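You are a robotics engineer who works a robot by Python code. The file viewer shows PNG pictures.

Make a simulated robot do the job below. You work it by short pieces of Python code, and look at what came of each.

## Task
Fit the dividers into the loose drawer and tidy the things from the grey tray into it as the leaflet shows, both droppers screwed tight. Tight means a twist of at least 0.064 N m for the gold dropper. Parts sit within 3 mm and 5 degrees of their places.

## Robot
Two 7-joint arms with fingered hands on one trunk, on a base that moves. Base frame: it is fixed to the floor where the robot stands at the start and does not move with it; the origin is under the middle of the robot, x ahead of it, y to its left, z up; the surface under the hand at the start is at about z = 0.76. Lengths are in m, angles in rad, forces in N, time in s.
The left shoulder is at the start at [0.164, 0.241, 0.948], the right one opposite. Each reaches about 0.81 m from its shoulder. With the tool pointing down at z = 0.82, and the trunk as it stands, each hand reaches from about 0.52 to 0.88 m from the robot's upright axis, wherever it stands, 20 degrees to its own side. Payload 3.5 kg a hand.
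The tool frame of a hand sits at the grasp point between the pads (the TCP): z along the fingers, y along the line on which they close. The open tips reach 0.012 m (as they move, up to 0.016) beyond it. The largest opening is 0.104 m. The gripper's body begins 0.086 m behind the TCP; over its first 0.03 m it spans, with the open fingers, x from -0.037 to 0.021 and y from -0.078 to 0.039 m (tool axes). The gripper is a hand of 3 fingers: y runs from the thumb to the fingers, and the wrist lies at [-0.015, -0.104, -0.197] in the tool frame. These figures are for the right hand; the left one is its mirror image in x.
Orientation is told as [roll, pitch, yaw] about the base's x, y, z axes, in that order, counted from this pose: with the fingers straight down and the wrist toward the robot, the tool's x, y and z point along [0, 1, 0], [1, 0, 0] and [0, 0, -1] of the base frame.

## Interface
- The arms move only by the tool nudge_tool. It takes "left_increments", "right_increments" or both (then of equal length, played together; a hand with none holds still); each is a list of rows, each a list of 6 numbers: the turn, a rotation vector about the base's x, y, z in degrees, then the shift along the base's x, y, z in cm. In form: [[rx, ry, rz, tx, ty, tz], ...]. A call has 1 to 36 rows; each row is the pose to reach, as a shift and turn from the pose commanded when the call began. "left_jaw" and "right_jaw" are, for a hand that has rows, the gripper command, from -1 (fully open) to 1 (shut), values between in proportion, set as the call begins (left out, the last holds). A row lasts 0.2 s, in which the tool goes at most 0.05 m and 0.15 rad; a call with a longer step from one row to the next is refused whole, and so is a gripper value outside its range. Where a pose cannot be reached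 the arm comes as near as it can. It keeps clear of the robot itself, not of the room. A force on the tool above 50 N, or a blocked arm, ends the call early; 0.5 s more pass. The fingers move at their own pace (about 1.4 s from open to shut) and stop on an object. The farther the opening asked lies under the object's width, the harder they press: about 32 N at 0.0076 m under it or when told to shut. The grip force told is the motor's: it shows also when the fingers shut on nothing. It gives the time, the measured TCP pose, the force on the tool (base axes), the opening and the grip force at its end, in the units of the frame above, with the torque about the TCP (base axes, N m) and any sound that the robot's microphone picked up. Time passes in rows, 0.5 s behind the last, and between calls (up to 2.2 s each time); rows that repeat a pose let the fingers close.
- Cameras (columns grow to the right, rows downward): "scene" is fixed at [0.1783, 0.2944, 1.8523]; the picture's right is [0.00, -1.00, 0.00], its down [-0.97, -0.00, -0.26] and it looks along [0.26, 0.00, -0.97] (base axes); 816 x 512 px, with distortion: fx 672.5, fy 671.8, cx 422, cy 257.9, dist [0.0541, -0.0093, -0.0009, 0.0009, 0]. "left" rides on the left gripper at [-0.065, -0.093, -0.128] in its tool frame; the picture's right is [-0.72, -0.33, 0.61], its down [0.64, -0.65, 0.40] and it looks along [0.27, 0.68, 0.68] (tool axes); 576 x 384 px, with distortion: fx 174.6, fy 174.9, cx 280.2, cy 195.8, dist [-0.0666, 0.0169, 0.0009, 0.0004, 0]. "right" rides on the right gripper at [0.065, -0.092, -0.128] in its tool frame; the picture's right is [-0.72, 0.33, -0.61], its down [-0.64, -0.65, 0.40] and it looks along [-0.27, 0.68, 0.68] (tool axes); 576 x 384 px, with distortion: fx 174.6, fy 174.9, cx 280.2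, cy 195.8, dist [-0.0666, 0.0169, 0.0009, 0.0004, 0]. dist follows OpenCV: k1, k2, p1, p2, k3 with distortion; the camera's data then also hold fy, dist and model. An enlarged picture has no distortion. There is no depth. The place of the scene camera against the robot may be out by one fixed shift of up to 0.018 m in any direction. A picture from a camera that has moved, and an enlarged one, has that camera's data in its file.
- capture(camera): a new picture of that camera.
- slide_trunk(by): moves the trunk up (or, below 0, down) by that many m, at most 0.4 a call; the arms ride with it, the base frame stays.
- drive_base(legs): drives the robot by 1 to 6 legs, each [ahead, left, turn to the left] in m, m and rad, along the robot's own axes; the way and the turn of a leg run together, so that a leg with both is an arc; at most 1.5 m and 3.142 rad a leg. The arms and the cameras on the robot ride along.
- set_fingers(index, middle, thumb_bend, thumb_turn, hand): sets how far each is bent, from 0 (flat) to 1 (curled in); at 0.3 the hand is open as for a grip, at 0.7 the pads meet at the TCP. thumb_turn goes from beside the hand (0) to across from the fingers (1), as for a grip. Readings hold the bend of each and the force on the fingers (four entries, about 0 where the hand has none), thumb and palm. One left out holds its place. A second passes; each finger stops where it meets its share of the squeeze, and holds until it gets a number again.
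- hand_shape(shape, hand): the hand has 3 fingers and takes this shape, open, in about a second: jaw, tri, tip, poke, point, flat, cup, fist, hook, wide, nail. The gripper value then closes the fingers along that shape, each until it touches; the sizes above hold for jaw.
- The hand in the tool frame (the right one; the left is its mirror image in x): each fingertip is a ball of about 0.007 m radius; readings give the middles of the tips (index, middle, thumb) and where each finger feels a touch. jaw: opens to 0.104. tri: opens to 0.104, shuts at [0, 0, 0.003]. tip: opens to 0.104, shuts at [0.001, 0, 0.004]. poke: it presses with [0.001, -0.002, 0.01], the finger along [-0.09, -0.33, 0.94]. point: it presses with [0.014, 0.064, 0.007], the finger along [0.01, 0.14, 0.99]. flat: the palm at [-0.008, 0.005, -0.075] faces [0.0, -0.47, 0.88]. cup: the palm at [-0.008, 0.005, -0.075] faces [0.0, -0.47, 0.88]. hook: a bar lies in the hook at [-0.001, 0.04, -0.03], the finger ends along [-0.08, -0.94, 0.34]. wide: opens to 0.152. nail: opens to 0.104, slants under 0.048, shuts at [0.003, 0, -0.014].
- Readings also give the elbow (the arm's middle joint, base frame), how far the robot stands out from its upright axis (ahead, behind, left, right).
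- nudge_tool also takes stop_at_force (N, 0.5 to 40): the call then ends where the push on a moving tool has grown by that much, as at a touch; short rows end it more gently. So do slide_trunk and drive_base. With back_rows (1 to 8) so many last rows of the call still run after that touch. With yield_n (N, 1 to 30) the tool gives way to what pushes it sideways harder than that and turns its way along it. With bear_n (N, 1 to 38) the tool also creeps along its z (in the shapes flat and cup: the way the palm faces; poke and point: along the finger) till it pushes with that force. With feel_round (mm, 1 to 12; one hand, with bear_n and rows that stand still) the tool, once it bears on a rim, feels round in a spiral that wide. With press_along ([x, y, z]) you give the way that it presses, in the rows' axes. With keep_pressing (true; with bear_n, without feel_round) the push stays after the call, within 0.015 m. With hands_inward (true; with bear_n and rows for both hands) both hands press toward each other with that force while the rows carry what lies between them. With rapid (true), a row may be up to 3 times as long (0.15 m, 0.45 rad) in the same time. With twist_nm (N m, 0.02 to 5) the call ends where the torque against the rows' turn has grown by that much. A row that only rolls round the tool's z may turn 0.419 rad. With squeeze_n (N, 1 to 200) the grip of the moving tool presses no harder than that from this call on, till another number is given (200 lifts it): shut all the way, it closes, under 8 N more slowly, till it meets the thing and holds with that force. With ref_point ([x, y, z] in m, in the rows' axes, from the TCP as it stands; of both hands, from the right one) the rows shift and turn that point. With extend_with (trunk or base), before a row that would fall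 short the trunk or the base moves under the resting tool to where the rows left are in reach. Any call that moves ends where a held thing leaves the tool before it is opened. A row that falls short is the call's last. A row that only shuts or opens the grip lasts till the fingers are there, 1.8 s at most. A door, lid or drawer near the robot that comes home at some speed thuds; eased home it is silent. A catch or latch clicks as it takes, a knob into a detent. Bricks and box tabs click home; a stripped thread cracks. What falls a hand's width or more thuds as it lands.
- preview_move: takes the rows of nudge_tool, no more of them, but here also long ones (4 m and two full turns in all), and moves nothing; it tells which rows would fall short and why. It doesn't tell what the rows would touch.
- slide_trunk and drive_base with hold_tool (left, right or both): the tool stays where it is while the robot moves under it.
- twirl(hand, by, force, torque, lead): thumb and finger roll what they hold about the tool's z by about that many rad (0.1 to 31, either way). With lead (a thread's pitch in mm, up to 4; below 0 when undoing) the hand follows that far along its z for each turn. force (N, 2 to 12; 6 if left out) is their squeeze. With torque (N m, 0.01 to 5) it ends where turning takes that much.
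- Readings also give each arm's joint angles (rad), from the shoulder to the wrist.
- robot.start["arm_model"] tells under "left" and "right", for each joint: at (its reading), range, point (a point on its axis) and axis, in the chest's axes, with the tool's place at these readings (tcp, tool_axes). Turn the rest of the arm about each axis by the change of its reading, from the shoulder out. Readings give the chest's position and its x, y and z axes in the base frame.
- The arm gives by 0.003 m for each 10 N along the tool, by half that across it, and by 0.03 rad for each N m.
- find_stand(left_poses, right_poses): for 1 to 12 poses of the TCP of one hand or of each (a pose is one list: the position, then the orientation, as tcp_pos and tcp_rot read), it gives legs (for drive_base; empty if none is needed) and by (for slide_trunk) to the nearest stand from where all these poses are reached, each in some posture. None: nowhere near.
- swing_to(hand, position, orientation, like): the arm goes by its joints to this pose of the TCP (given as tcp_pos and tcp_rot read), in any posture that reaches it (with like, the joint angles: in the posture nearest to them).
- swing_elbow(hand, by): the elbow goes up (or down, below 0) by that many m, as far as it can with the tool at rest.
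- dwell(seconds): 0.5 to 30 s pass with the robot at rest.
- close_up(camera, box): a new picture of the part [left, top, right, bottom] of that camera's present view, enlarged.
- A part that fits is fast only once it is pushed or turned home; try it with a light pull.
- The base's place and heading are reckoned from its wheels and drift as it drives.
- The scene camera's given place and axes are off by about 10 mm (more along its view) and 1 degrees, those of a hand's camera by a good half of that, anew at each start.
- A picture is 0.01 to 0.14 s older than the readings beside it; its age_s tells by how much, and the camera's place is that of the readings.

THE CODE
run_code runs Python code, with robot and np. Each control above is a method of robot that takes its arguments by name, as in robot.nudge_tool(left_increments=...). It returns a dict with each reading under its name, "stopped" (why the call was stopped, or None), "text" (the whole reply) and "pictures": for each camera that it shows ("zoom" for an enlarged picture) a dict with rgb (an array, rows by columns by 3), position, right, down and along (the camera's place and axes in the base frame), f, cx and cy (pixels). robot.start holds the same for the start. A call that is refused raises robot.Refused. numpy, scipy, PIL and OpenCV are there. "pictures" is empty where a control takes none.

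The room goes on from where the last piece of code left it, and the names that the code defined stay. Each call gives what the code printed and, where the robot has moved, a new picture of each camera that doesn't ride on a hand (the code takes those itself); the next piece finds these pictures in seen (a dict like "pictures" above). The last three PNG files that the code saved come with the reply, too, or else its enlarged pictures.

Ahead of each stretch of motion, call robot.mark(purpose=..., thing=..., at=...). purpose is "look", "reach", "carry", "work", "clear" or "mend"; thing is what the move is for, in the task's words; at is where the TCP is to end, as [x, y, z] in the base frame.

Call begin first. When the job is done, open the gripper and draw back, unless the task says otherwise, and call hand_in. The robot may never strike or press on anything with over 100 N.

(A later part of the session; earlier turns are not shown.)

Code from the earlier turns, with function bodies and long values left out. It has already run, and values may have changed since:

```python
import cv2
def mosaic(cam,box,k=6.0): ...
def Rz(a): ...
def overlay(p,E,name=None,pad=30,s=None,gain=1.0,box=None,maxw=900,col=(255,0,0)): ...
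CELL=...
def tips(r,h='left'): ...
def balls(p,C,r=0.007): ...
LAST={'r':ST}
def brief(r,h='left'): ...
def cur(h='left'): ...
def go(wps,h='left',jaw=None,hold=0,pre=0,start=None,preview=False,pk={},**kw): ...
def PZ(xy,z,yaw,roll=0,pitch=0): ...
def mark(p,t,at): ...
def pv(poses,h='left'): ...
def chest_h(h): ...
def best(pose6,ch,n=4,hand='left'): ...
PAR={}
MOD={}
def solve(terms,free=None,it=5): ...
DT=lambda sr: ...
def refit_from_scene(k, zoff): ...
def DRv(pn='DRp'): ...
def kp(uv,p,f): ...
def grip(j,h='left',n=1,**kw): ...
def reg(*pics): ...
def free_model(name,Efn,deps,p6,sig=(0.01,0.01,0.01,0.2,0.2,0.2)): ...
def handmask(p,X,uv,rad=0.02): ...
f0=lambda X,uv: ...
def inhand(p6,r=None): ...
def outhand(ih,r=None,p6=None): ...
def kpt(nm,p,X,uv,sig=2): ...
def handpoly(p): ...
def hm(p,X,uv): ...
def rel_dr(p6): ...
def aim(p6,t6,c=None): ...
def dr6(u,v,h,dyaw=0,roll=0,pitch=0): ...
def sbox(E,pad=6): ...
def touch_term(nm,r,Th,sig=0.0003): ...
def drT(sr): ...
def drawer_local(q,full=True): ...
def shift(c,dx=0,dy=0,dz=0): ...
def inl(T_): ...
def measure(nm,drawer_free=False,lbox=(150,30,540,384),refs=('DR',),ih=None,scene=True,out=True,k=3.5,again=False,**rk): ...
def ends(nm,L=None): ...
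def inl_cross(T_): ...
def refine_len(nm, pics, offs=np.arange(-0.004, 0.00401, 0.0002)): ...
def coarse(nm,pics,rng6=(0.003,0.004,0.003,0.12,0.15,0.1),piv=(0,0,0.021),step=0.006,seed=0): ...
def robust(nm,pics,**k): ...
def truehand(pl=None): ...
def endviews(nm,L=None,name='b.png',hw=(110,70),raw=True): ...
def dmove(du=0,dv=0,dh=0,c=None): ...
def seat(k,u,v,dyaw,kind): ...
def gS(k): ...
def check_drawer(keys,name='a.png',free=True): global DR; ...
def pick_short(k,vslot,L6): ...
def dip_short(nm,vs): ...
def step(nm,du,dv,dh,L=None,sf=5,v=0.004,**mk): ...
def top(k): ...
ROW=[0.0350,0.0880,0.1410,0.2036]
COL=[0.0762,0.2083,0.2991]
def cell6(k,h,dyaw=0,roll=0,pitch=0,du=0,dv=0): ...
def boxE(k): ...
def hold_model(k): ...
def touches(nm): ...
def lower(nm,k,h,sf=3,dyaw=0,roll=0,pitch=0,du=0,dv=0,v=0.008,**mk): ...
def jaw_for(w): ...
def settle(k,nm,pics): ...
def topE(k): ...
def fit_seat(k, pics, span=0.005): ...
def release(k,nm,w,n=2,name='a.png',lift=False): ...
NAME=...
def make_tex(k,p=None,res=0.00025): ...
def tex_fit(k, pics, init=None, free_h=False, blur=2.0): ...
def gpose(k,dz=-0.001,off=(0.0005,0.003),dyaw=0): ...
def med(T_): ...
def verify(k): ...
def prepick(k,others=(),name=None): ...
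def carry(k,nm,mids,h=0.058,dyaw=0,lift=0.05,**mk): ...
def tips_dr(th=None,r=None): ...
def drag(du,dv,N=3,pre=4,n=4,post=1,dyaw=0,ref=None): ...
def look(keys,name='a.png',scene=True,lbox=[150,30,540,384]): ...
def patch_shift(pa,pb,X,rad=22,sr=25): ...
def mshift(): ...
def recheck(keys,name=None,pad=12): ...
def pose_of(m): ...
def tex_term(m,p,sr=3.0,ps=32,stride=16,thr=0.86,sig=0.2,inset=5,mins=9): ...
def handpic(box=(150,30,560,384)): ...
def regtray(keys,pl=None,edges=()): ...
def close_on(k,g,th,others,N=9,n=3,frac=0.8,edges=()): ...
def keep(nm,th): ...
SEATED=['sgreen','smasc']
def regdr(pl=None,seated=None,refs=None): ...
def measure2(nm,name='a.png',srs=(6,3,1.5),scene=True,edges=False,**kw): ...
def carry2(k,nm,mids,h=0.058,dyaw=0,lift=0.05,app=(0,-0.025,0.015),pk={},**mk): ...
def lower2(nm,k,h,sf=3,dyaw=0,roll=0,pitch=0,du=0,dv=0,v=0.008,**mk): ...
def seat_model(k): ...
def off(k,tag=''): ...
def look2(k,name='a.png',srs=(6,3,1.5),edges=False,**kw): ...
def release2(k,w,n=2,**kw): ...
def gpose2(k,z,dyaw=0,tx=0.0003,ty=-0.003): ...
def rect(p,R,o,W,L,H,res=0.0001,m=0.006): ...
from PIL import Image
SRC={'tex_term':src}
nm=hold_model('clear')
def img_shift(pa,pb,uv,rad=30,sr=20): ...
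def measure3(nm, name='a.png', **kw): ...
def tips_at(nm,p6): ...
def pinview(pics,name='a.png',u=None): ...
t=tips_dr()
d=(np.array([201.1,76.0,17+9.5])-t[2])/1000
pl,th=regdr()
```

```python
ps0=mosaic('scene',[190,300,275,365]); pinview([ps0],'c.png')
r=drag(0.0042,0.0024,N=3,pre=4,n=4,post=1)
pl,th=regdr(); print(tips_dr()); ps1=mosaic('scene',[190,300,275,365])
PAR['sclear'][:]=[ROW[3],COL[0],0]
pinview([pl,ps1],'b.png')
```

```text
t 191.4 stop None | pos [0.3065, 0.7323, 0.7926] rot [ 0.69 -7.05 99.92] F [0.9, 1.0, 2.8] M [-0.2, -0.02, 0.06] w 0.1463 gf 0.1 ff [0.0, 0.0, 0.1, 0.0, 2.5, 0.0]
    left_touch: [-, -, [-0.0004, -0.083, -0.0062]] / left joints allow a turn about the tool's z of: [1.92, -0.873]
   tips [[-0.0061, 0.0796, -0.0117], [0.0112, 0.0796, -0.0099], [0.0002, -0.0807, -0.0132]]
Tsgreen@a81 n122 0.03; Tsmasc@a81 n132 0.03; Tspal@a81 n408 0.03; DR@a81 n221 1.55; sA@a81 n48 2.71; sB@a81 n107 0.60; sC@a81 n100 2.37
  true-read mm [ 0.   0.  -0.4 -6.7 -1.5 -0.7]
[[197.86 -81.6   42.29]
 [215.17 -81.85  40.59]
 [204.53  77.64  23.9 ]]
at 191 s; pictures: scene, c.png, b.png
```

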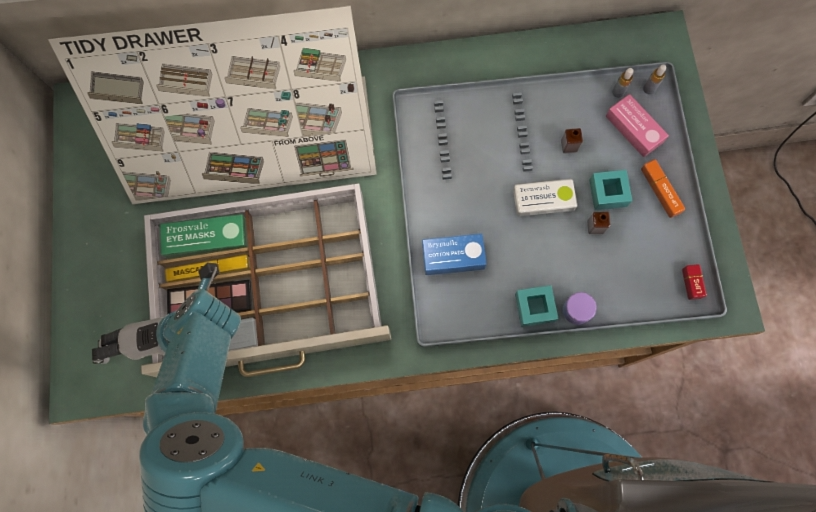

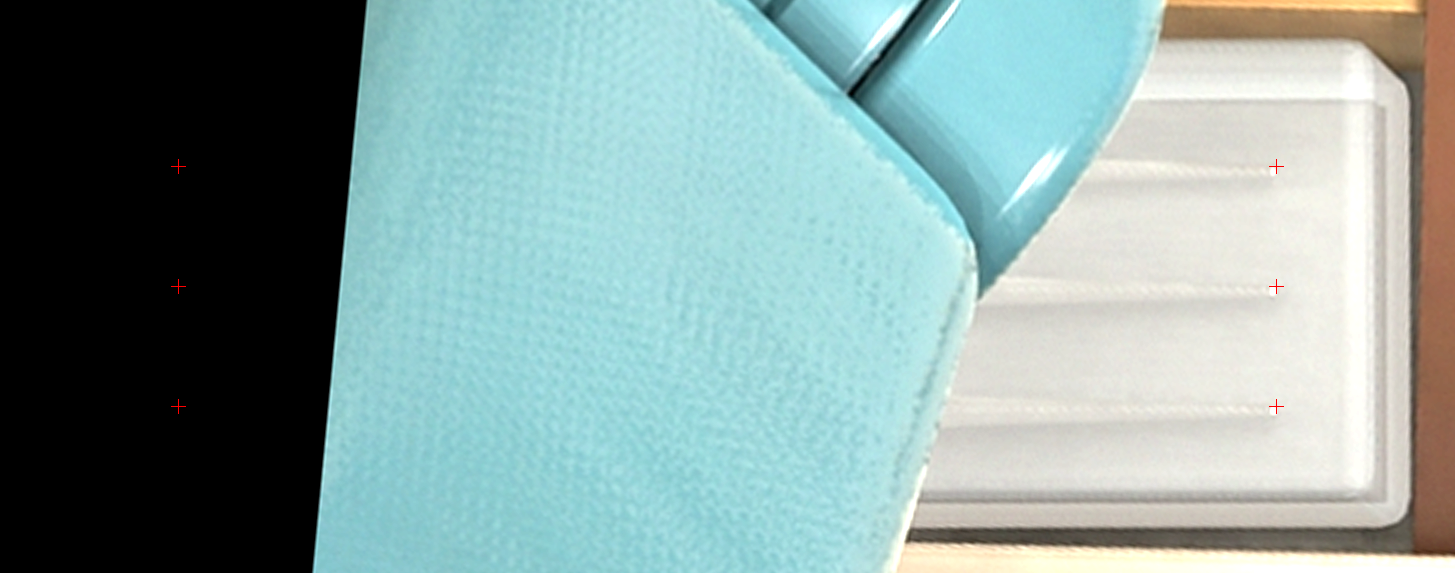

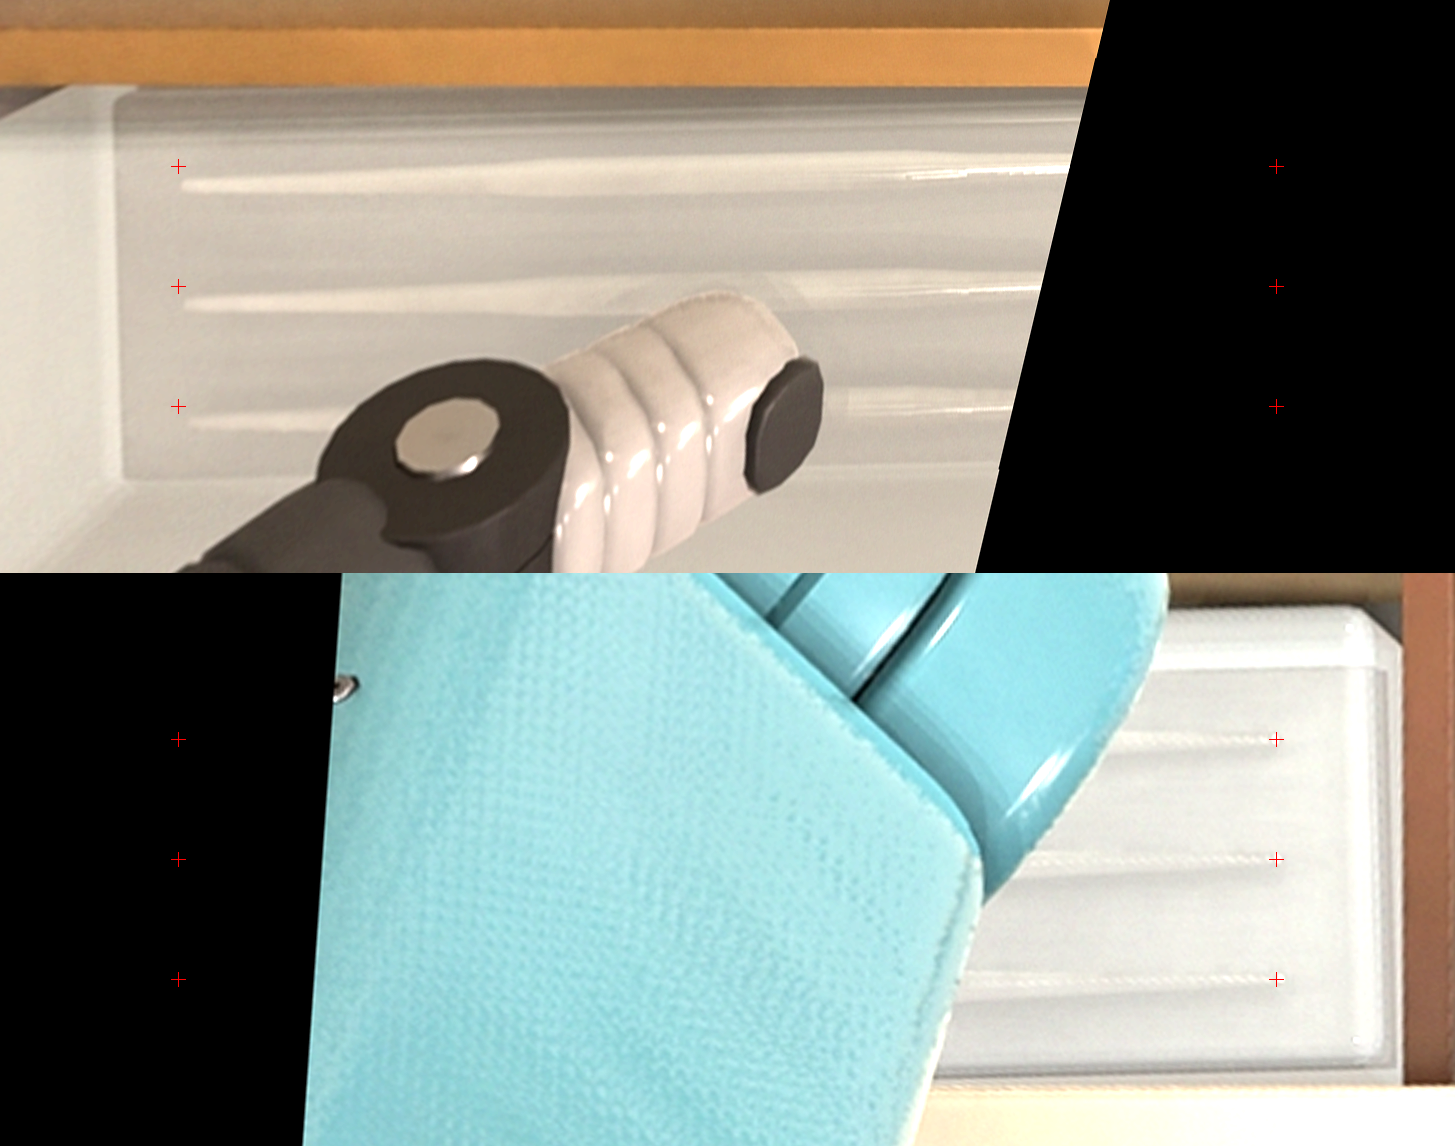

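```python
PAR['sclear'][:]=[ROW[3]+0.0008,COL[0],np.radians(0.9)]
p=recheck(['blue','tissue'])
g=gpose2('blue',top('blue'),np.pi/2,-0.0005,-0.003); c0=cur(); hov=shift(g,dz=0.04)
wps=[(shift(c0,dz=0.012),0.01),shift(c0,dz=0.065),PZ((0.41,0.45),0.885,np.radians(98)),shift(hov,dy=0.02,dz=0.025),hov]
rr=go(wps,preview=True,pk=dict(blend=0.03))
print(pv([shift(c0,dz=0.07),hov,g,shift(g,dz=0.08),dr6(ROW[0],COL[1],0.1,np.pi/2),dr6(ROW[0],COL[1],0.04,np.pi/2)]))
if 'every row' in rr['text']:
    mark('reach',NAME['blue'],g)
    r=go(wps,pk=dict(blend=0.03))
    pl,th=regtray(['blue','tissue'],edges=['DR'])
    overlay(pl,sum([MOD[k][1]() for k in ('blue','tissue','DR')],[])+balls(pl,tips(LAST['r'])),'a.png',maxw=900,gain=1.3)
    pb=mosaic('scene',[140,200,275,365]); pinview([pb],'b.png')
    for m in ('sgreen','smasc','spal'):
        for sr in (3,1.5): solve([tex_term(m,pb,sr)],free=[m])
        off(m[1:])
```

```text
blue@scene n141 0.16; tissue@scene n144 0.48
   blue moved [ 0.1 -0. ] 0.0 [0.4657 0.2694 0.1181]
   tissue moved [ 0. -0.] -0.01 [0.5686 0.1169 0.1159]
18 rows: every row is in reach

every row is in reach 
18 rows t 195.4 stop None | pos [0.4653, 0.2728, 0.8409] rot [ 0.06 -0.52 96.77] F [-0.6, -0.1, 0.6] M [-0.02, -0.02, -0.02] w 0.1463 gf 0.1 ff [0.0, 0.0, 0.1, 0.0, 0.1, 0.0]
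    left joints allow a turn about the tool's z of: [2.269, -0.349]
    off target mm [ 0.4  0.5 -1.1] deg [ 0.06 -0.52  0.  ] q [1.459, 0.574, -1.845, 1.604, 1.133, -1.803, 2.806]
Tblue@a82 n276 0.01; Ttissue@a82 n46 0.05; DR@a82 n856 0.61
  true-read mm [-1.7  1.4 -0.5 -2.1 -1.4  1.1]
  green  off: du -1.0 dv 1.1 (1.5 mm), -2.1 deg
  masc  off: du -0.0 dv 0.5 (0.5 mm), 1.0 deg
  pal  off: du 0.0 dv -1.5 (1.5 mm), -2.2 deg
at 195 s; pictures: scene, a.png, b.png
```

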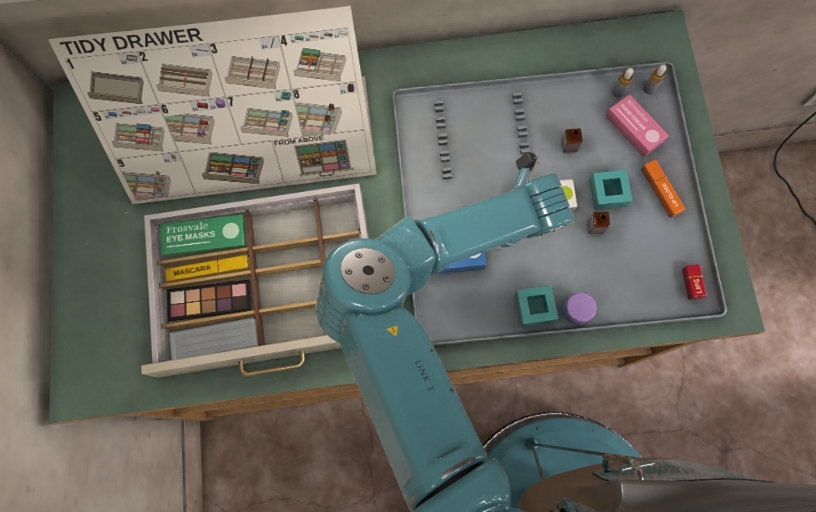

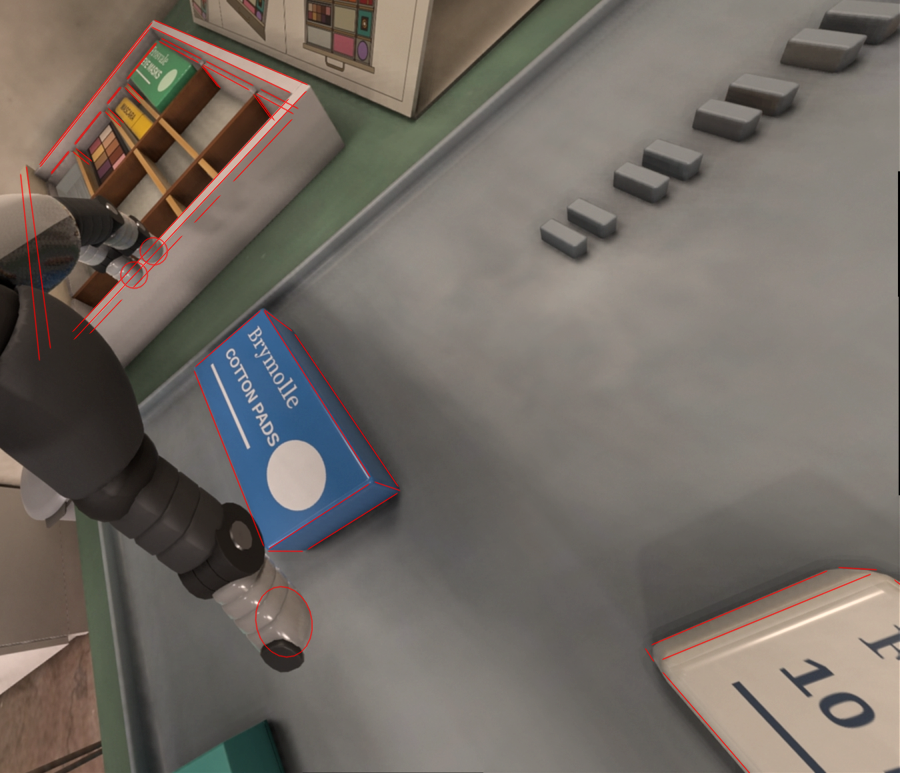

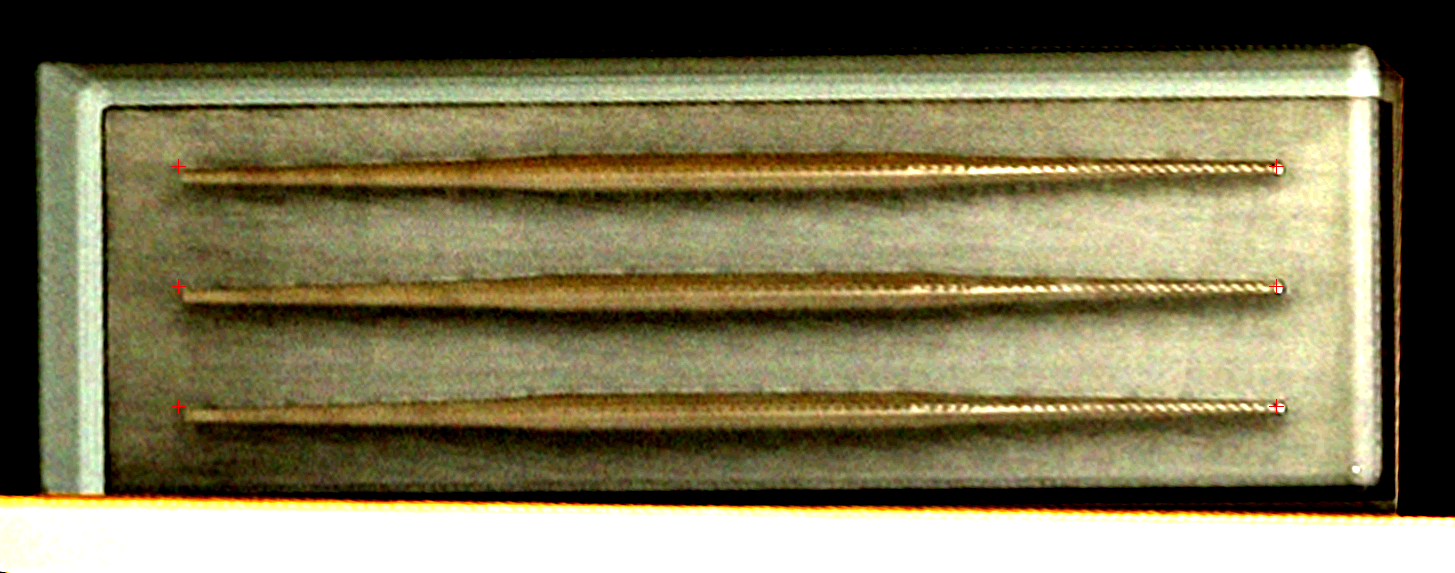

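```python
PAR['sclear'][:]=[ROW[3]+0.0013,COL[0]+0.0006,np.radians(1.35)]
wj=lambda w:1-w/0.076
r=go([shift(g,dz=0.02),g],start=th,jaw=wj(0.112),pk=dict(v=0.012,vend=0.003,acc=0.005,blend=0.005)); print(r['left_fingertips'])
pl,th=regtray(['blue','tissue'],edges=['DR']); print('true - wanted',((th-g)*1000).round(1))
overlay(pl,MOD['blue'][1]()+balls(pl,tips(LAST['r'])),'a.png',pad=100,maxw=700,gain=1.3)
```

```text
5 rows t 196.8 stop None | pos [0.4652, 0.2712, 0.7993] rot [ 0.06  0.   96.72] F [-0.2, -0.7, -0.4] M [0.0, 0.01, 0.03] w 0.1155 gf 1.3 ff [0.0, 0.0, 0.0, 0.0, 0.0, 0.0]
    left joints allow a turn about the tool's z of: [2.443, -0.524]
    off target mm [ 0.3 -1.1 -2.7] deg [ 0.06  0.   -0.05] q [1.382, 0.534, -1.855, 1.51, 1.084, -1.733, 2.794]
[[-0.0056, 0.0613, 0.0005], [0.011, 0.0628, 0.0024], [-0.0006, -0.0631, -0.0013]]
Tblue@a83 n128 0.01; Ttissue@a83 n18 0.08; DR@a83 n880 0.58
  true-read mm [-0.6  0.7  3.  -1.7 -1.   1.4]
true - wanted [-0.3 -0.4  0.3 -0.7 -1.   0.5]
at 197 s; pictures: scene, a.png
```

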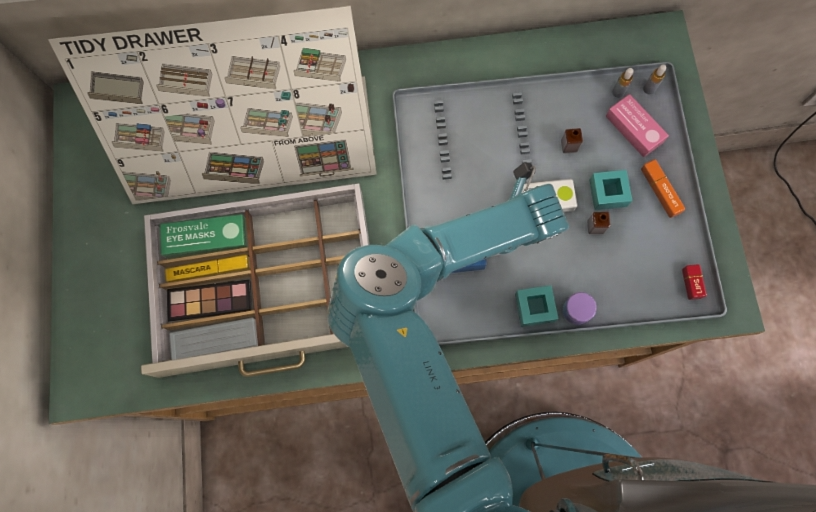

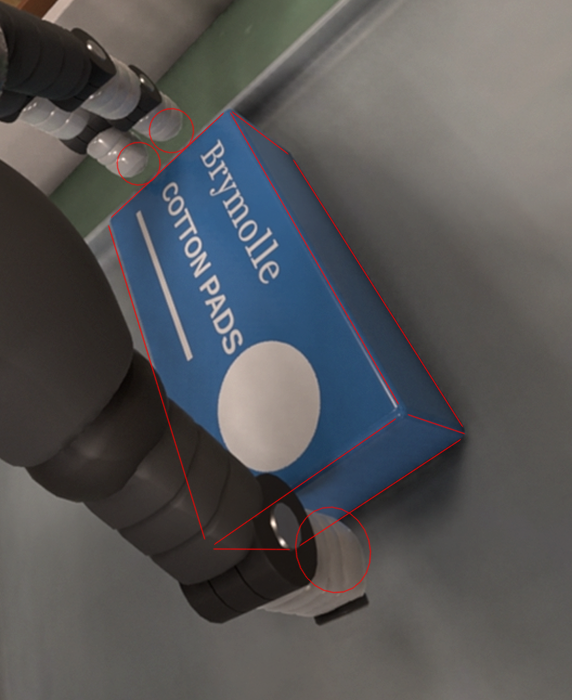

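```python
nm=close_on('blue',shift(g,dz=-0.0008),th,['tissue'],edges=['DR'],n=4)
r=LAST['r']
if r['left_finger forces'][4]>1.5:
    th=carry2('blue',nm,lambda c0,h6:[np.r_[0.485,0.42,0.875,h6[3:]]],h=0.052,lift=0.07,app=(0,-0.03,0.018))
```

```text
t 198.4 stop None | pos [0.4681, 0.2717, 0.8017] rot [ 0.06  0.29 96.94] F [0.3, 0.0, 0.2] M [-0.05, -0.02, 0.01] w 0.0926 gf 9.0 ff [6.5, 3.0, 0.0, 0.0, 9.3, 0.0]
    left_mean force: [0.13, -0.26, 1.13] / left_touch: [[-0.0061, 0.0491, 0.0024], [0.0118, 0.0491, 0.0035], [-0.0005, -0.05, 0.0022]] / right_mean force: [0.1, 0.24, 0.12] / left joints allow a turn about the tool's z of: [2.443, -0.524]
    tips [[-0.006, 0.0541, 0.0038], [0.0104, 0.0544, 0.0032], [-0.0002, -0.0555, 0.0024]]
Ttissue@a84 n16 0.03; DR@a84 n882 0.57
  true-read mm [-2.4  0.4 -0.1 -0.5 -3.5 -2.7]
Tfblue@a84 n86 0.01
  thing moved [-0.5  1.5 -0.8 -3.2  5.4 -1.3] sd [0.4 0.6 0.6 5.4 7.8 2.5]
  in hand [ 0.6 -1.1 34.5] [ -0.1    0.28 -90.09]
  tips in thing [[6.4, 55.1, 30.8], [-10.0, 55.4, 31.3], [0.7, -54.5, 32.0]] touch [[6.5, 50.1, 32.2], [-11.4, 50.1, 31.0], [1.0, -49.0, 32.2]]
  tips in drawer [[118.5, 423.1, 26.3], [134.8, 421.9, 26.9], [130.4, 532.2, 27.9]]
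13 rows: every row is in reach

13 rows t 201.4 stop None | pos [0.5131, 0.5532, 0.8559] rot [-0.34  0.   99.81] F [-0.1, 0.4, 0.0] M [0.0, 0.01, -0.02] w 0.0918 gf 8.7 ff [6.1, 3.1, 0.0, 0.1, 9.1, 0.1]
    left_touch: [[-0.0049, 0.049, 0.0012], [0.0113, 0.049, 0.004], [-0.0004, -0.0498, 0.003]] / left joints allow a turn about the tool's z of: [1.396, -0.524]
    off target mm [ 2.7 -0.5 -2. ] deg [-0.06  0.1  -0.31] q [1.508, 0.922, -1.873, 1.11, 1.065, -1.408, 2.115]
Tsgreen@a85 n346 0.03; DR@a85 n464 1.05; sA@a85 n125 0.34; sB@a85 n85 0.29; sC@a85 n126 0.17; sS1@a85 n59 0.74; sS2@a85 n217 0.37
  true-read mm [-1.5 -1.3  2.  -1.5 -1.2  2.4]
Tfblue@a85 n82 0.02; Tfblue@scene n58 0.05
  u,v,h,roll,pitch,yaw [ 33.98 212.04  53.2   -0.53   1.14   0.2 ] sd [0.2 0.1 0.1 2.2 5.6 1.4]
  in hand [ 0.5 -2.8 33.2] [ -0.59   1.57 -89.73]
  tips in thing [[6.0, 56.6, 30.2], [-10.7, 56.3, 30.9], [-0.4, -53.0, 30.3]] touch [[4.8, 51.4, 32.7], [-11.3, 51.6, 29.5], [-0.1, -47.3, 29.8]]
  tips in drawer [[27.6, 155.2, 82.8], [44.2, 155.4, 83.8], [33.6, 264.8, 84.0]]
at 201 s; pictures: scene, a.png
```

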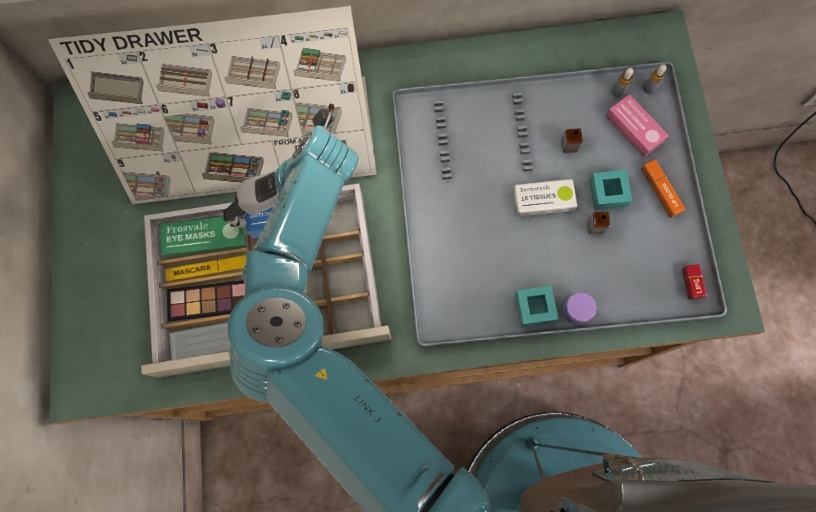

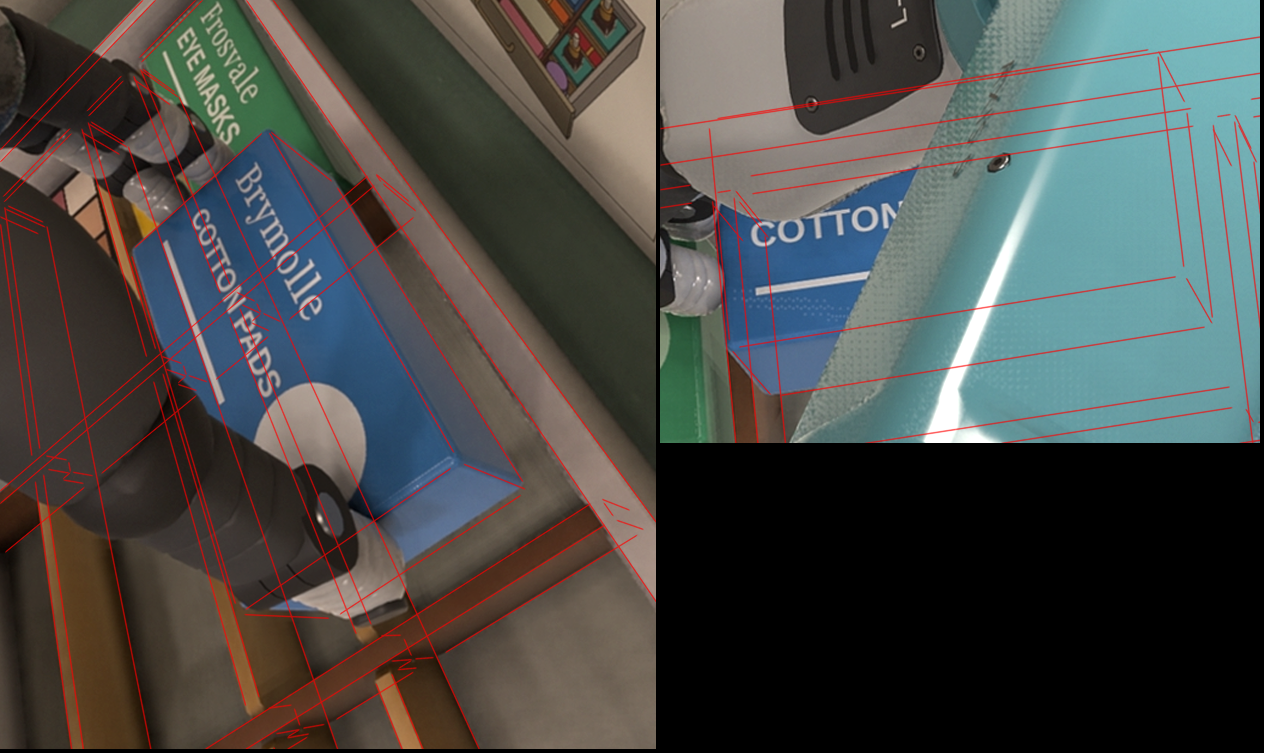

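```python
src=SRC['tex_term'].replace(" or not hm(p,None,cu)",""); SRC['tex_term']=src; exec(src)
th=measure2(nm)
r=lower2(nm,'blue',0.0095,v=0.01)
```

```text
Tsgreen@a86 n346 0.04; Tspal@a86 n62 0.09; DR@a86 n467 1.04; sA@a86 n121 0.43; sB@a86 n85 0.31; sC@a86 n127 0.42; sS1@a86 n65 1.07; sS2@a86 n221 0.43
  true-read mm [-1.7 -1.3  2.1 -3.6 -0.3  2.4]
Tfblue@a86 n310 0.03; Tfblue@scene n58 0.06
  u,v,h,roll,pitch,yaw [ 33.82 212.09  53.36  -0.62   0.86   0.25] sd [0.1 0.1 0.1 1.3 1.9 0.9]
  in hand [ 0.3 -2.9 33.2] [ -0.63   1.41 -89.67]
  tips in thing [[5.9, 56.6, 30.2], [-10.7, 56.4, 31.0], [-0.5, -52.9, 30.2]] touch [[4.7, 51.5, 32.7], [-11.4, 51.6, 29.5], [-0.3, -47.2, 29.7]]
  tips in drawer [[27.7, 155.1, 82.8], [44.3, 155.4, 83.9], [33.7, 264.7, 84.1]]
6 rows t 203.6 stop None | pos [0.5104, 0.555, 0.8131] rot [-0.86 -0.34 99.81] F [-0.7, 0.2, -0.1] M [-0.02, 0.0, -0.02] w 0.0925 gf 9.1 ff [5.4, 3.2, 0.0, 0.1, 8.6, 0.0]
    left_touch: [[-0.0055, 0.0489, 0.0019], [0.0111, 0.0485, 0.0041], [0.0001, -0.0503, 0.002]] / left joints allow a turn about the tool's z of: [1.396, -0.349]
    off target mm [ 1.2 -0.  -1. ] deg [0.55 0.3  0.11] q [1.401, 0.869, -1.864, 1.016, 1.042, -1.314, 2.147]
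Tsgreen@a87 n374 0.04; Tsmasc@a87 n8 0.17; Tspal@a87 n8 0.43; DR@a87 n388 1.26; sA@a87 n90 0.41; sB@a87 n77 0.45; sC@a87 n126 0.21; sS1@a87 n75 0.65; sS2@a87 n215 0.51
  true-read mm [-2.1  0.1  1.2 -3.  -2.7  2.2]
Tfblue@a87 n310 0.02; Tfblue@scene n72 0.08
  u,v,h,roll,pitch,yaw [ 36.25 207.72   9.29   0.     0.32   0.18] sd [0.1 0.1 0.1 1.3 1.9 0.9]
  in hand [ 0.5 -2.5 33.6] [ -0.49   1.36 -89.73]
  tips in thing [[6.0, 56.3, 30.4], [-12.2, 56.0, 30.1], [-0.3, -53.3, 30.8]] touch [[5.5, 51.1, 32.3], [-11.1, 50.8, 29.7], [-0.6, -48.1, 31.2]]
  tips in drawer [[30.2, 151.4, 39.7], [48.4, 151.8, 39.5], [36.2, 261.0, 40.0]]
want 35.0 208.3 hand err [-0.9  0.1  0.2  6.6  2.5  4.2]
at 204 s; pictures: scene, a.png
```

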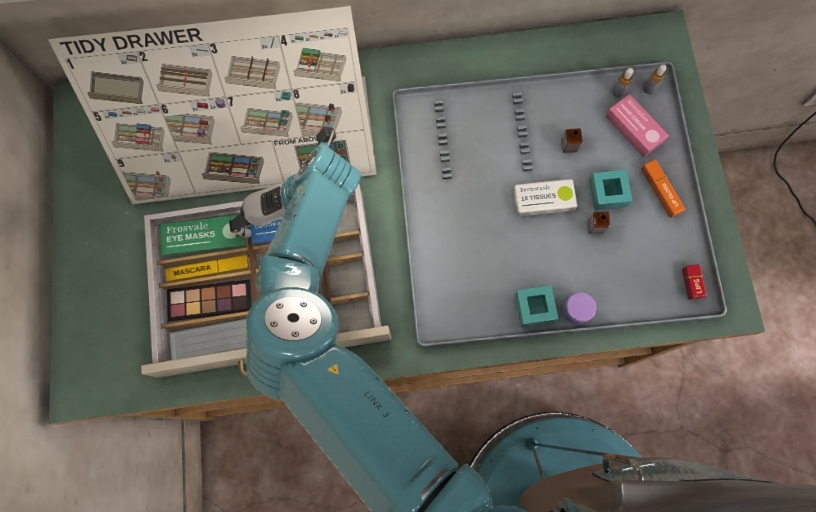

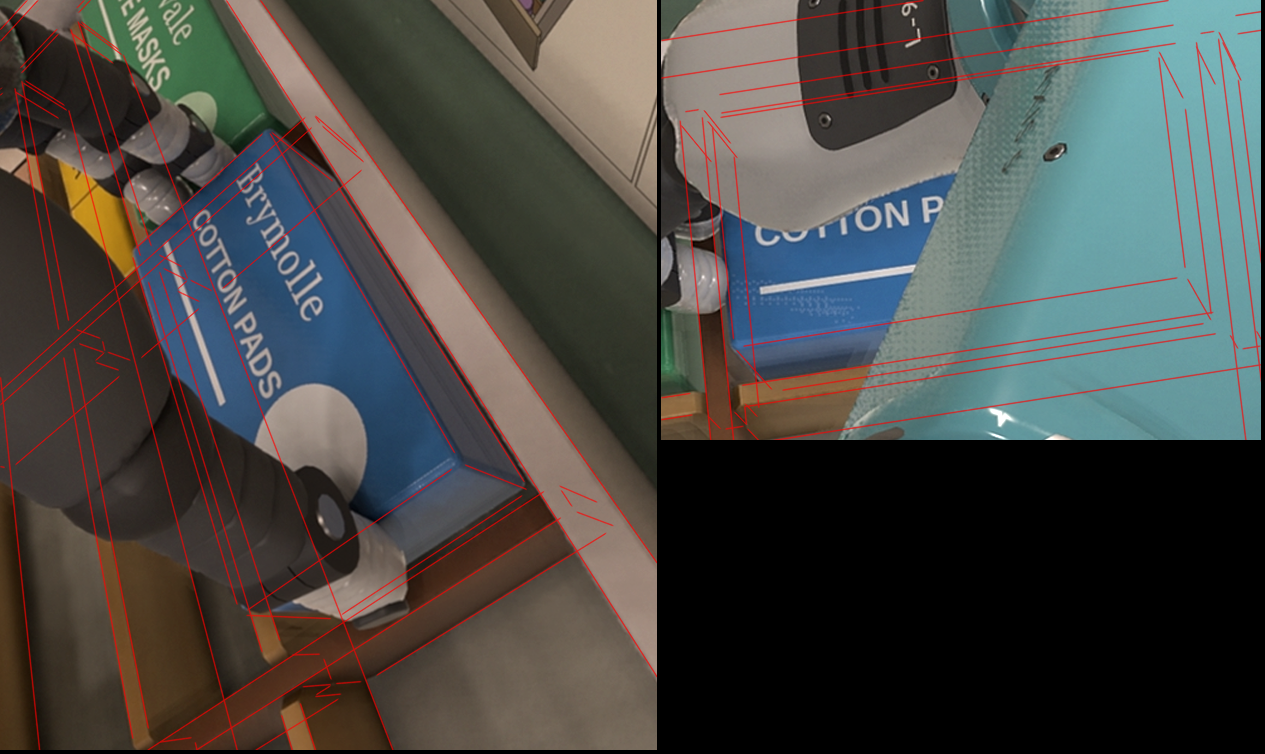

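```python
b=LAST['r']['left_bend']; print(b)
mark('clear',NAME['blue'],cur())
r=robot.set_fingers(thumb_bend=b[2]-0.07,hand='left'); brief(r); print(r['left_fingertips'],r['left_bend'])
seat_model('blue'); look2('blue')
```

```text
[0.34, 0.34, 0.35, 0.98]
t 204.8 stop None | pos [0.5104, 0.5551, 0.8133] rot [-0.86 -0.34 99.81] F [0.1, 0.2, 0.2] M [-0.05, 0.02, 0.0] w 0.0983 gf 0.7 ff [0.1, 0.2, 0.0, 0.0, 0.4, 0.0]
    left_mean force: [-0.15, 0.08, -0.11] / left_touch: [-, -, [0.0019, -0.052, 0.0025]] / right_mean force: [-0.17, 0.32, -0.19]
[[-0.006, 0.0541, 0.0038], [0.0098, 0.0542, 0.003], [0.002, -0.0575, 0.0017]] [0.34, 0.34, 0.34, 0.98]
Tsgreen@a88 n362 0.03; Tsmasc@a88 n14 0.21; Tspal@a88 n12 0.38; DR@a88 n385 1.24; sA@a88 n87 0.39; sB@a88 n76 0.49; sC@a88 n124 0.21; sS1@a88 n75 0.68; sS2@a88 n205 0.53
  true-read mm [-2.1  0.1  1.  -4.  -2.7  2.3]
Tsblue@a88 n180 0.23
  blue left off: du 6.9 dv -5.6 (8.8 mm), 0.3 deg
  no match in scene
  tips in drawer [[30.2, 151.4, 39.7], [46.0, 151.2, 40.2], [38.4, 263.0, 40.7]]
at 205 s; pictures: scene, a.png
```

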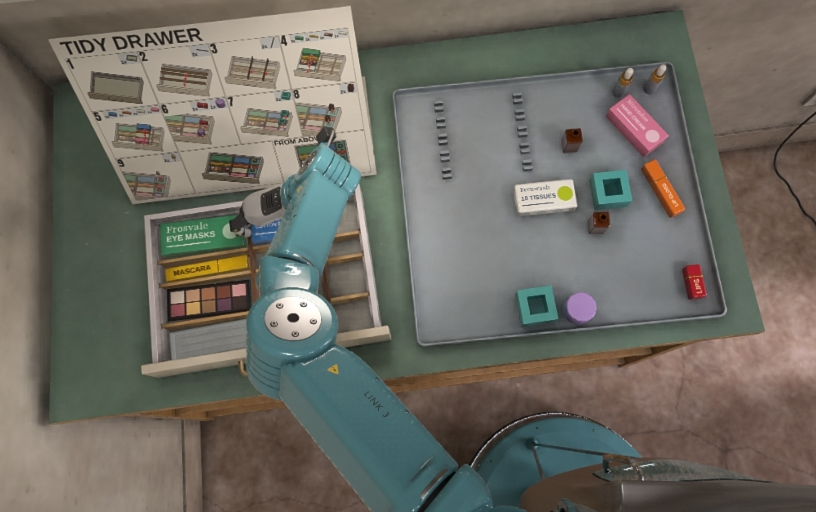

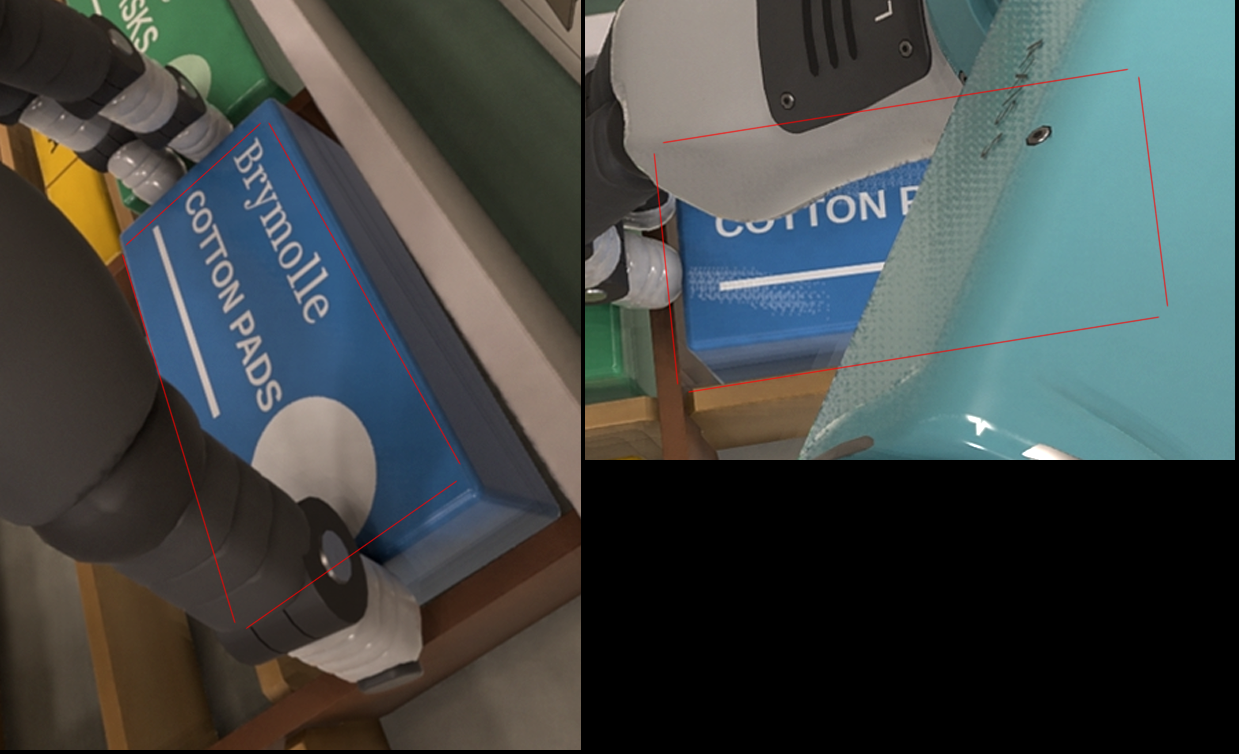

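```python
r=robot.set_fingers(thumb_bend=0.18,hand='left'); brief(r); print(r['left_fingertips'],r['left_bend'])
seat_model('blue'); look2('blue')
```

```text
t 205.8 stop None | pos [0.5103, 0.5551, 0.8134] rot [-0.86 -0.34 99.81] F [0.0, 0.7, 0.2] M [0.0, -0.01, -0.03] w 0.108 gf 0.1 ff [0.0, 0.1, 0.0, 0.1, 0.0, 0.0]
    left_mean force: [0.07, 0.14, 0.11] / right_mean force: [-0.12, 0.0, 0.07]
[[-0.006, 0.0541, 0.0038], [0.0098, 0.0542, 0.003], [0.0023, -0.0685, -0.0022]] [0.34, 0.34, 0.19, 0.97]
Tsgreen@a89 n366 0.03; Tsmasc@a89 n14 0.19; Tspal@a89 n12 0.36; DR@a89 n390 1.26; sA@a89 n84 0.52; sB@a89 n72 0.47; sC@a89 n124 0.22; sS1@a89 n82 0.63; sS2@a89 n206 0.55
  true-read mm [-2.1  0.   1.  -3.7 -3.   2.2]
Tsblue@a89 n326 0.02
  blue left off: du 1.9 dv -0.0 (1.9 mm), -1.2 deg
Tsblue@scene n74 0.01
  blue scene off: du 1.9 dv 0.1 (1.9 mm), -1.3 deg
  tips in drawer [[30.2, 151.4, 39.8], [46.1, 151.2, 40.3], [38.8, 274.0, 44.5]]
at 206 s; pictures: scene, a.png
```

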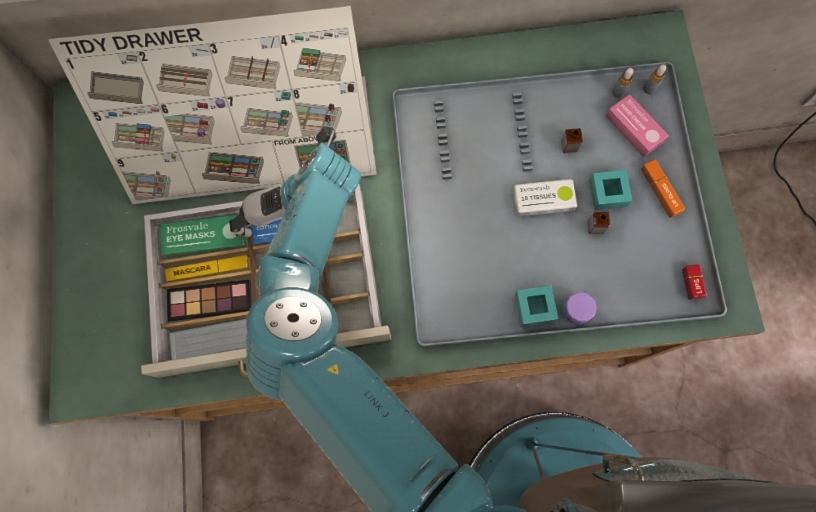

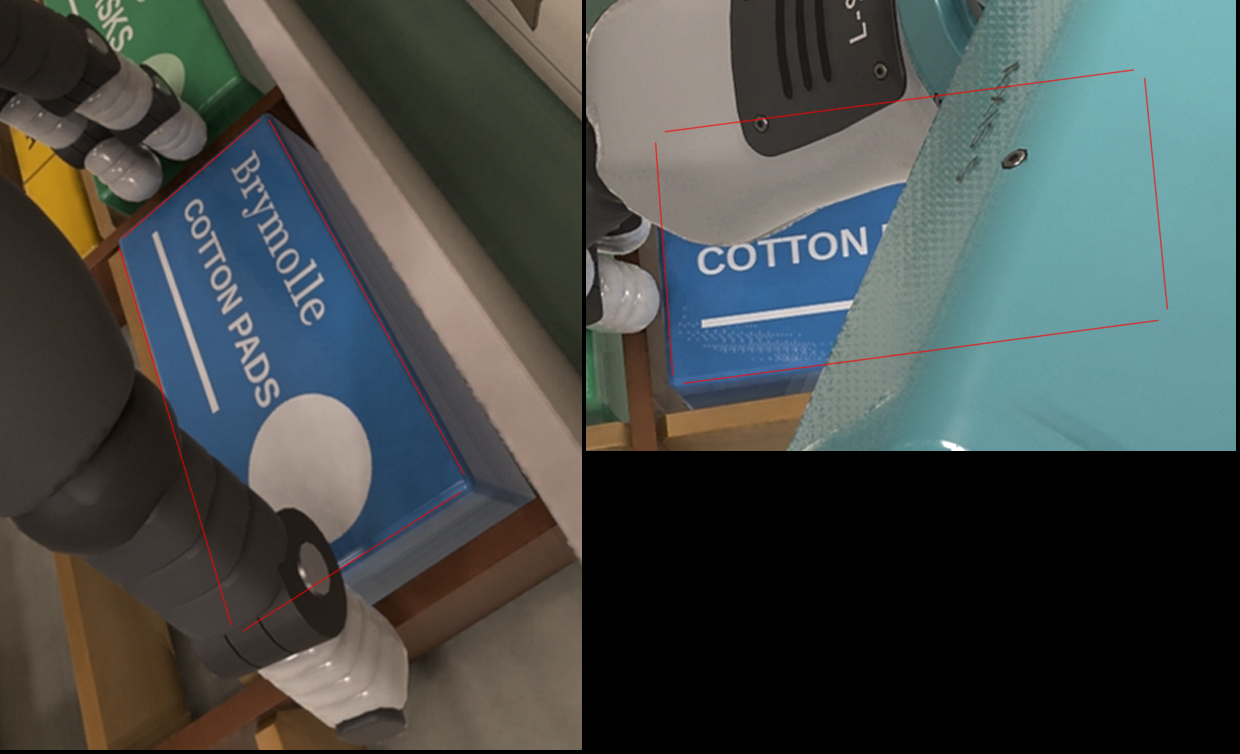

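```python
SEATED.append('sblue'); r=LAST['r']; print(r['stands out'],r['robot x, y, heading'],r['chest position'],r['right_tcp_pos'],r['right_elbow'])
D=np.radians
def stand(dx,dy,th_,h):
    cp,cR=chest_h(h); return Rz(th_)@cp+[dx,dy,0],Rz(th_)@cR
cell=lambda k,yaw,h=0.035:dr6(ROW[CELL[k][0]],COL[CELL[k][1]],h,D(yaw-10))
POS={'tis97':PZ((0.5686,0.1169),0.79,D(96.6)),'tis>100':cell('tissue',100),'glo116':PZ((0.587,-0.08),0.79,D(115.8)),'glo>10':cell('gloss',10),'glo26':PZ((0.587,-0.08),0.79,D(25.8)),'glo>-80':cell('gloss',-80),
 'pink38':PZ((0.7006,-0.0425),0.797,D(38.5)),'pink>100':cell('pink',100),'lip97':PZ((0.4263,-0.1186),0.79,D(96.9)),'lip>10':cell('lips',10),'jar10':PZ((0.385,0.07),0.79,D(10)),'jar>100':cell('jar',100,0.06),
 'teal1>10':cell('teal1',10),'bot1':PZ((0.6696,0.0704),0.81,D(5)),'dr1':PZ((0.770,-0.015),0.83,D(-10)),'dr2':PZ((0.776,-0.069),0.83,D(-10)),'dr2up':PZ((0.776,-0.069),0.90,D(-10)),'dr>':cell('teal1',10,0.14)}
print(' '*24,' '.join('%8s'%k for k in POS))
for st in [(0,0,0,0.26),(0,0,0,0.1),(0.02,-0.15,0,0.26),(0.02,-0.15,0,0.15),(0.02,-0.15,0,0.05),(0.03,-0.2,0,0.15),(0.03,-0.2,0,0.1),(0.04,-0.25,0,0.1),(0.02,-0.12,D(-10),0.1)]:
    ch=stand(*st); print('%-24s'%str(np.round(st,2)),' '.join('%8.2f'%best(v,ch)[0] for v in POS.values()))
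```

```text
[0.634, 0.24, 0.629, 0.381] [-0.0012, -0.0005, -0.001] [0.0433, -0.0, 1.2187] [0.5574, -0.1058, 1.331] [0.3089, -0.3102, 1.3718]
                            tis97  tis>100   glo116   glo>10    glo26  glo>-80   pink38 pink>100    lip97   lip>10    jar10  jar>100 teal1>10     bot1      dr1      dr2    dr2up      dr>
[0.   0.   0.   0.26]       -0.14     0.53    -1.73     0.75    -1.73    -0.20    -1.26     0.49    -2.69     0.81     0.36     0.28     0.85     0.43    -0.98    -1.21    -0.98     0.84
[0.  0.  0.  0.1]            0.21     0.17    -1.59     0.59     0.22     0.44    -0.36     0.20    -1.11     0.35     0.02     0.07     0.55     0.62    -0.06    -0.31    -0.35     0.56
[ 0.02 -0.15  0.    0.26]     0.32     0.78    -0.52     0.34     0.58    -1.11    -0.17     0.67    -0.19     0.76     0.25     0.60     0.89     0.91    -0.40    -0.51    -0.37     0.97
[ 0.02 -0.15  0.    0.15]     0.27     0.61     0.13     0.81     0.33    -0.68     0.49     0.64    -0.39     0.86    -0.78     0.37     1.01     0.86     0.67     0.48     0.51     0.97
[ 0.02 -0.15  0.    0.05]     0.22     0.39     0.05     0.73     0.34    -0.50     0.33     0.45    -0.13     0.66    -1.59     0.30     0.84     0.60     0.80     0.66     0.62     0.73
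[ 0.03 -0.2   0.    0.15]     0.32     0.73     0.29     0.50     0.33    -0.96     0.48     0.75    -0.38     0.88    -1.04     0.48     0.99     0.88     0.82     0.67     0.69     1.00
[ 0.03 -0.2   0.    0.1 ]     0.28     0.61     0.04     0.75     0.33    -0.93     0.35     0.65     0.17     0.77    -2.11     0.39     0.95     0.75     0.91     0.76     0.75     0.88
[ 0.04 -0.25  0.    0.1 ]     0.33     0.72     0.00     0.29     0.33    -1.29     0.37     0.70    -0.16     0.82    -1.98     0.50     0.90     0.73     0.96     0.91     0.80     0.83
[ 0.02 -0.12 -0.17  0.1 ]     0.09     0.57    -0.14     0.52     0.34    -0.38     0.33     0.37    -0.24     0.45    -2.69     0.23     0.62     0.60     0.87     0.85     0.73     0.60
at 206 s; pictures: none, as the robot has not moved
```

```python
POS={'glo116':PZ((0.587,-0.08),0.79,D(115.8)),'glo>10':cell('gloss',10),'pink38':PZ((0.7006,-0.0425),0.797,D(38.5)),
 'lip97':PZ((0.4263,-0.1186),0.79,D(96.9)),'lip7':PZ((0.4263,-0.1186),0.79,D(6.9)),'lip>-80':cell('lips',-80),'jar10':PZ((0.385,0.07),0.79,D(10)),'jar55':PZ((0.385,0.07),0.79,D(55)),'jar100':PZ((0.385,0.07),0.79,D(100)),'jar-35':PZ((0.385,0.07),0.79,D(-35)),
 't2_9':PZ((0.381,0.137),0.795,D(9.3)),'t2_99':PZ((0.381,0.137),0.795,D(99.3)),'t2_-81':PZ((0.381,0.137),0.795,D(-81)),'dr2':PZ((0.776,-0.069),0.83,D(-10)),'dr2up':PZ((0.776,-0.069),0.90,D(-10))}
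print(' '*28,' '.join('%7s'%k for k in POS))
for st in [(0,-0.2,0,0.26),(0,-0.2,0,0.2),(0,-0.2,0,0.15),(0,-0.25,0,0.2),(0,-0.25,0,0.15),(0,-0.3,0,0.2),(0,-0.2,D(-10),0.18),(0,-0.15,D(-15),0.18)]:
    ch=stand(*st); print('%-28s'%str(np.round(st,2)),' '.join('%7.2f'%best(v,ch,n=8)[0] for v in POS.values()))
```

```text
glo116  glo>10  pink38   lip97    lip7 lip>-80   jar10   jar55  jar100  jar-35    t2_9   t2_99  t2_-81     dr2   dr2up
[ 0.   -0.2   0.    0.26]      -0.46   -0.31   -0.20   -0.11    0.52   -0.96    0.31    0.30    0.04    0.45    0.34    0.34    0.71   -0.92   -0.51
[ 0.  -0.2  0.   0.2]          -0.16   -0.01    0.50   -0.19    0.33   -0.75    0.08    0.19   -0.39    0.23    0.11    0.34    0.64   -0.30   -0.19
[ 0.   -0.2   0.    0.15]       0.23    0.51    0.57   -0.36    0.21   -0.55   -0.48    0.02   -0.22    0.07   -0.25    0.04    0.49    0.37    0.49
[ 0.   -0.25  0.    0.2 ]       0.24   -0.43    0.65   -0.58    0.28   -1.08    0.11    0.17    0.34    0.31    0.20    0.17    0.67   -0.24   -0.11
[ 0.   -0.25  0.    0.15]       0.23   -0.28    0.60    0.34    0.12   -0.83   -0.28    0.00   -0.36    0.16    0.05    0.11    0.62    0.49    0.58
[ 0.  -0.3  0.   0.2]           0.31   -0.80    0.77   -0.24    0.22   -1.43    0.19    0.19    0.13    0.42    0.31    0.27    0.58   -0.20   -0.11
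[ 0.   -0.2  -0.17  0.18]       0.33    0.29    0.58    0.12    0.14   -0.59   -0.47   -0.07    0.24    0.08   -0.13    0.19    0.50    0.80    0.89
[ 0.   -0.15 -0.26  0.18]       0.32    0.42    0.51    0.18    0.18   -0.22   -0.88   -0.17    0.22   -0.16   -0.63    0.04    0.35    0.93    0.97
at 206 s; pictures: none, as the robot has not moved
```

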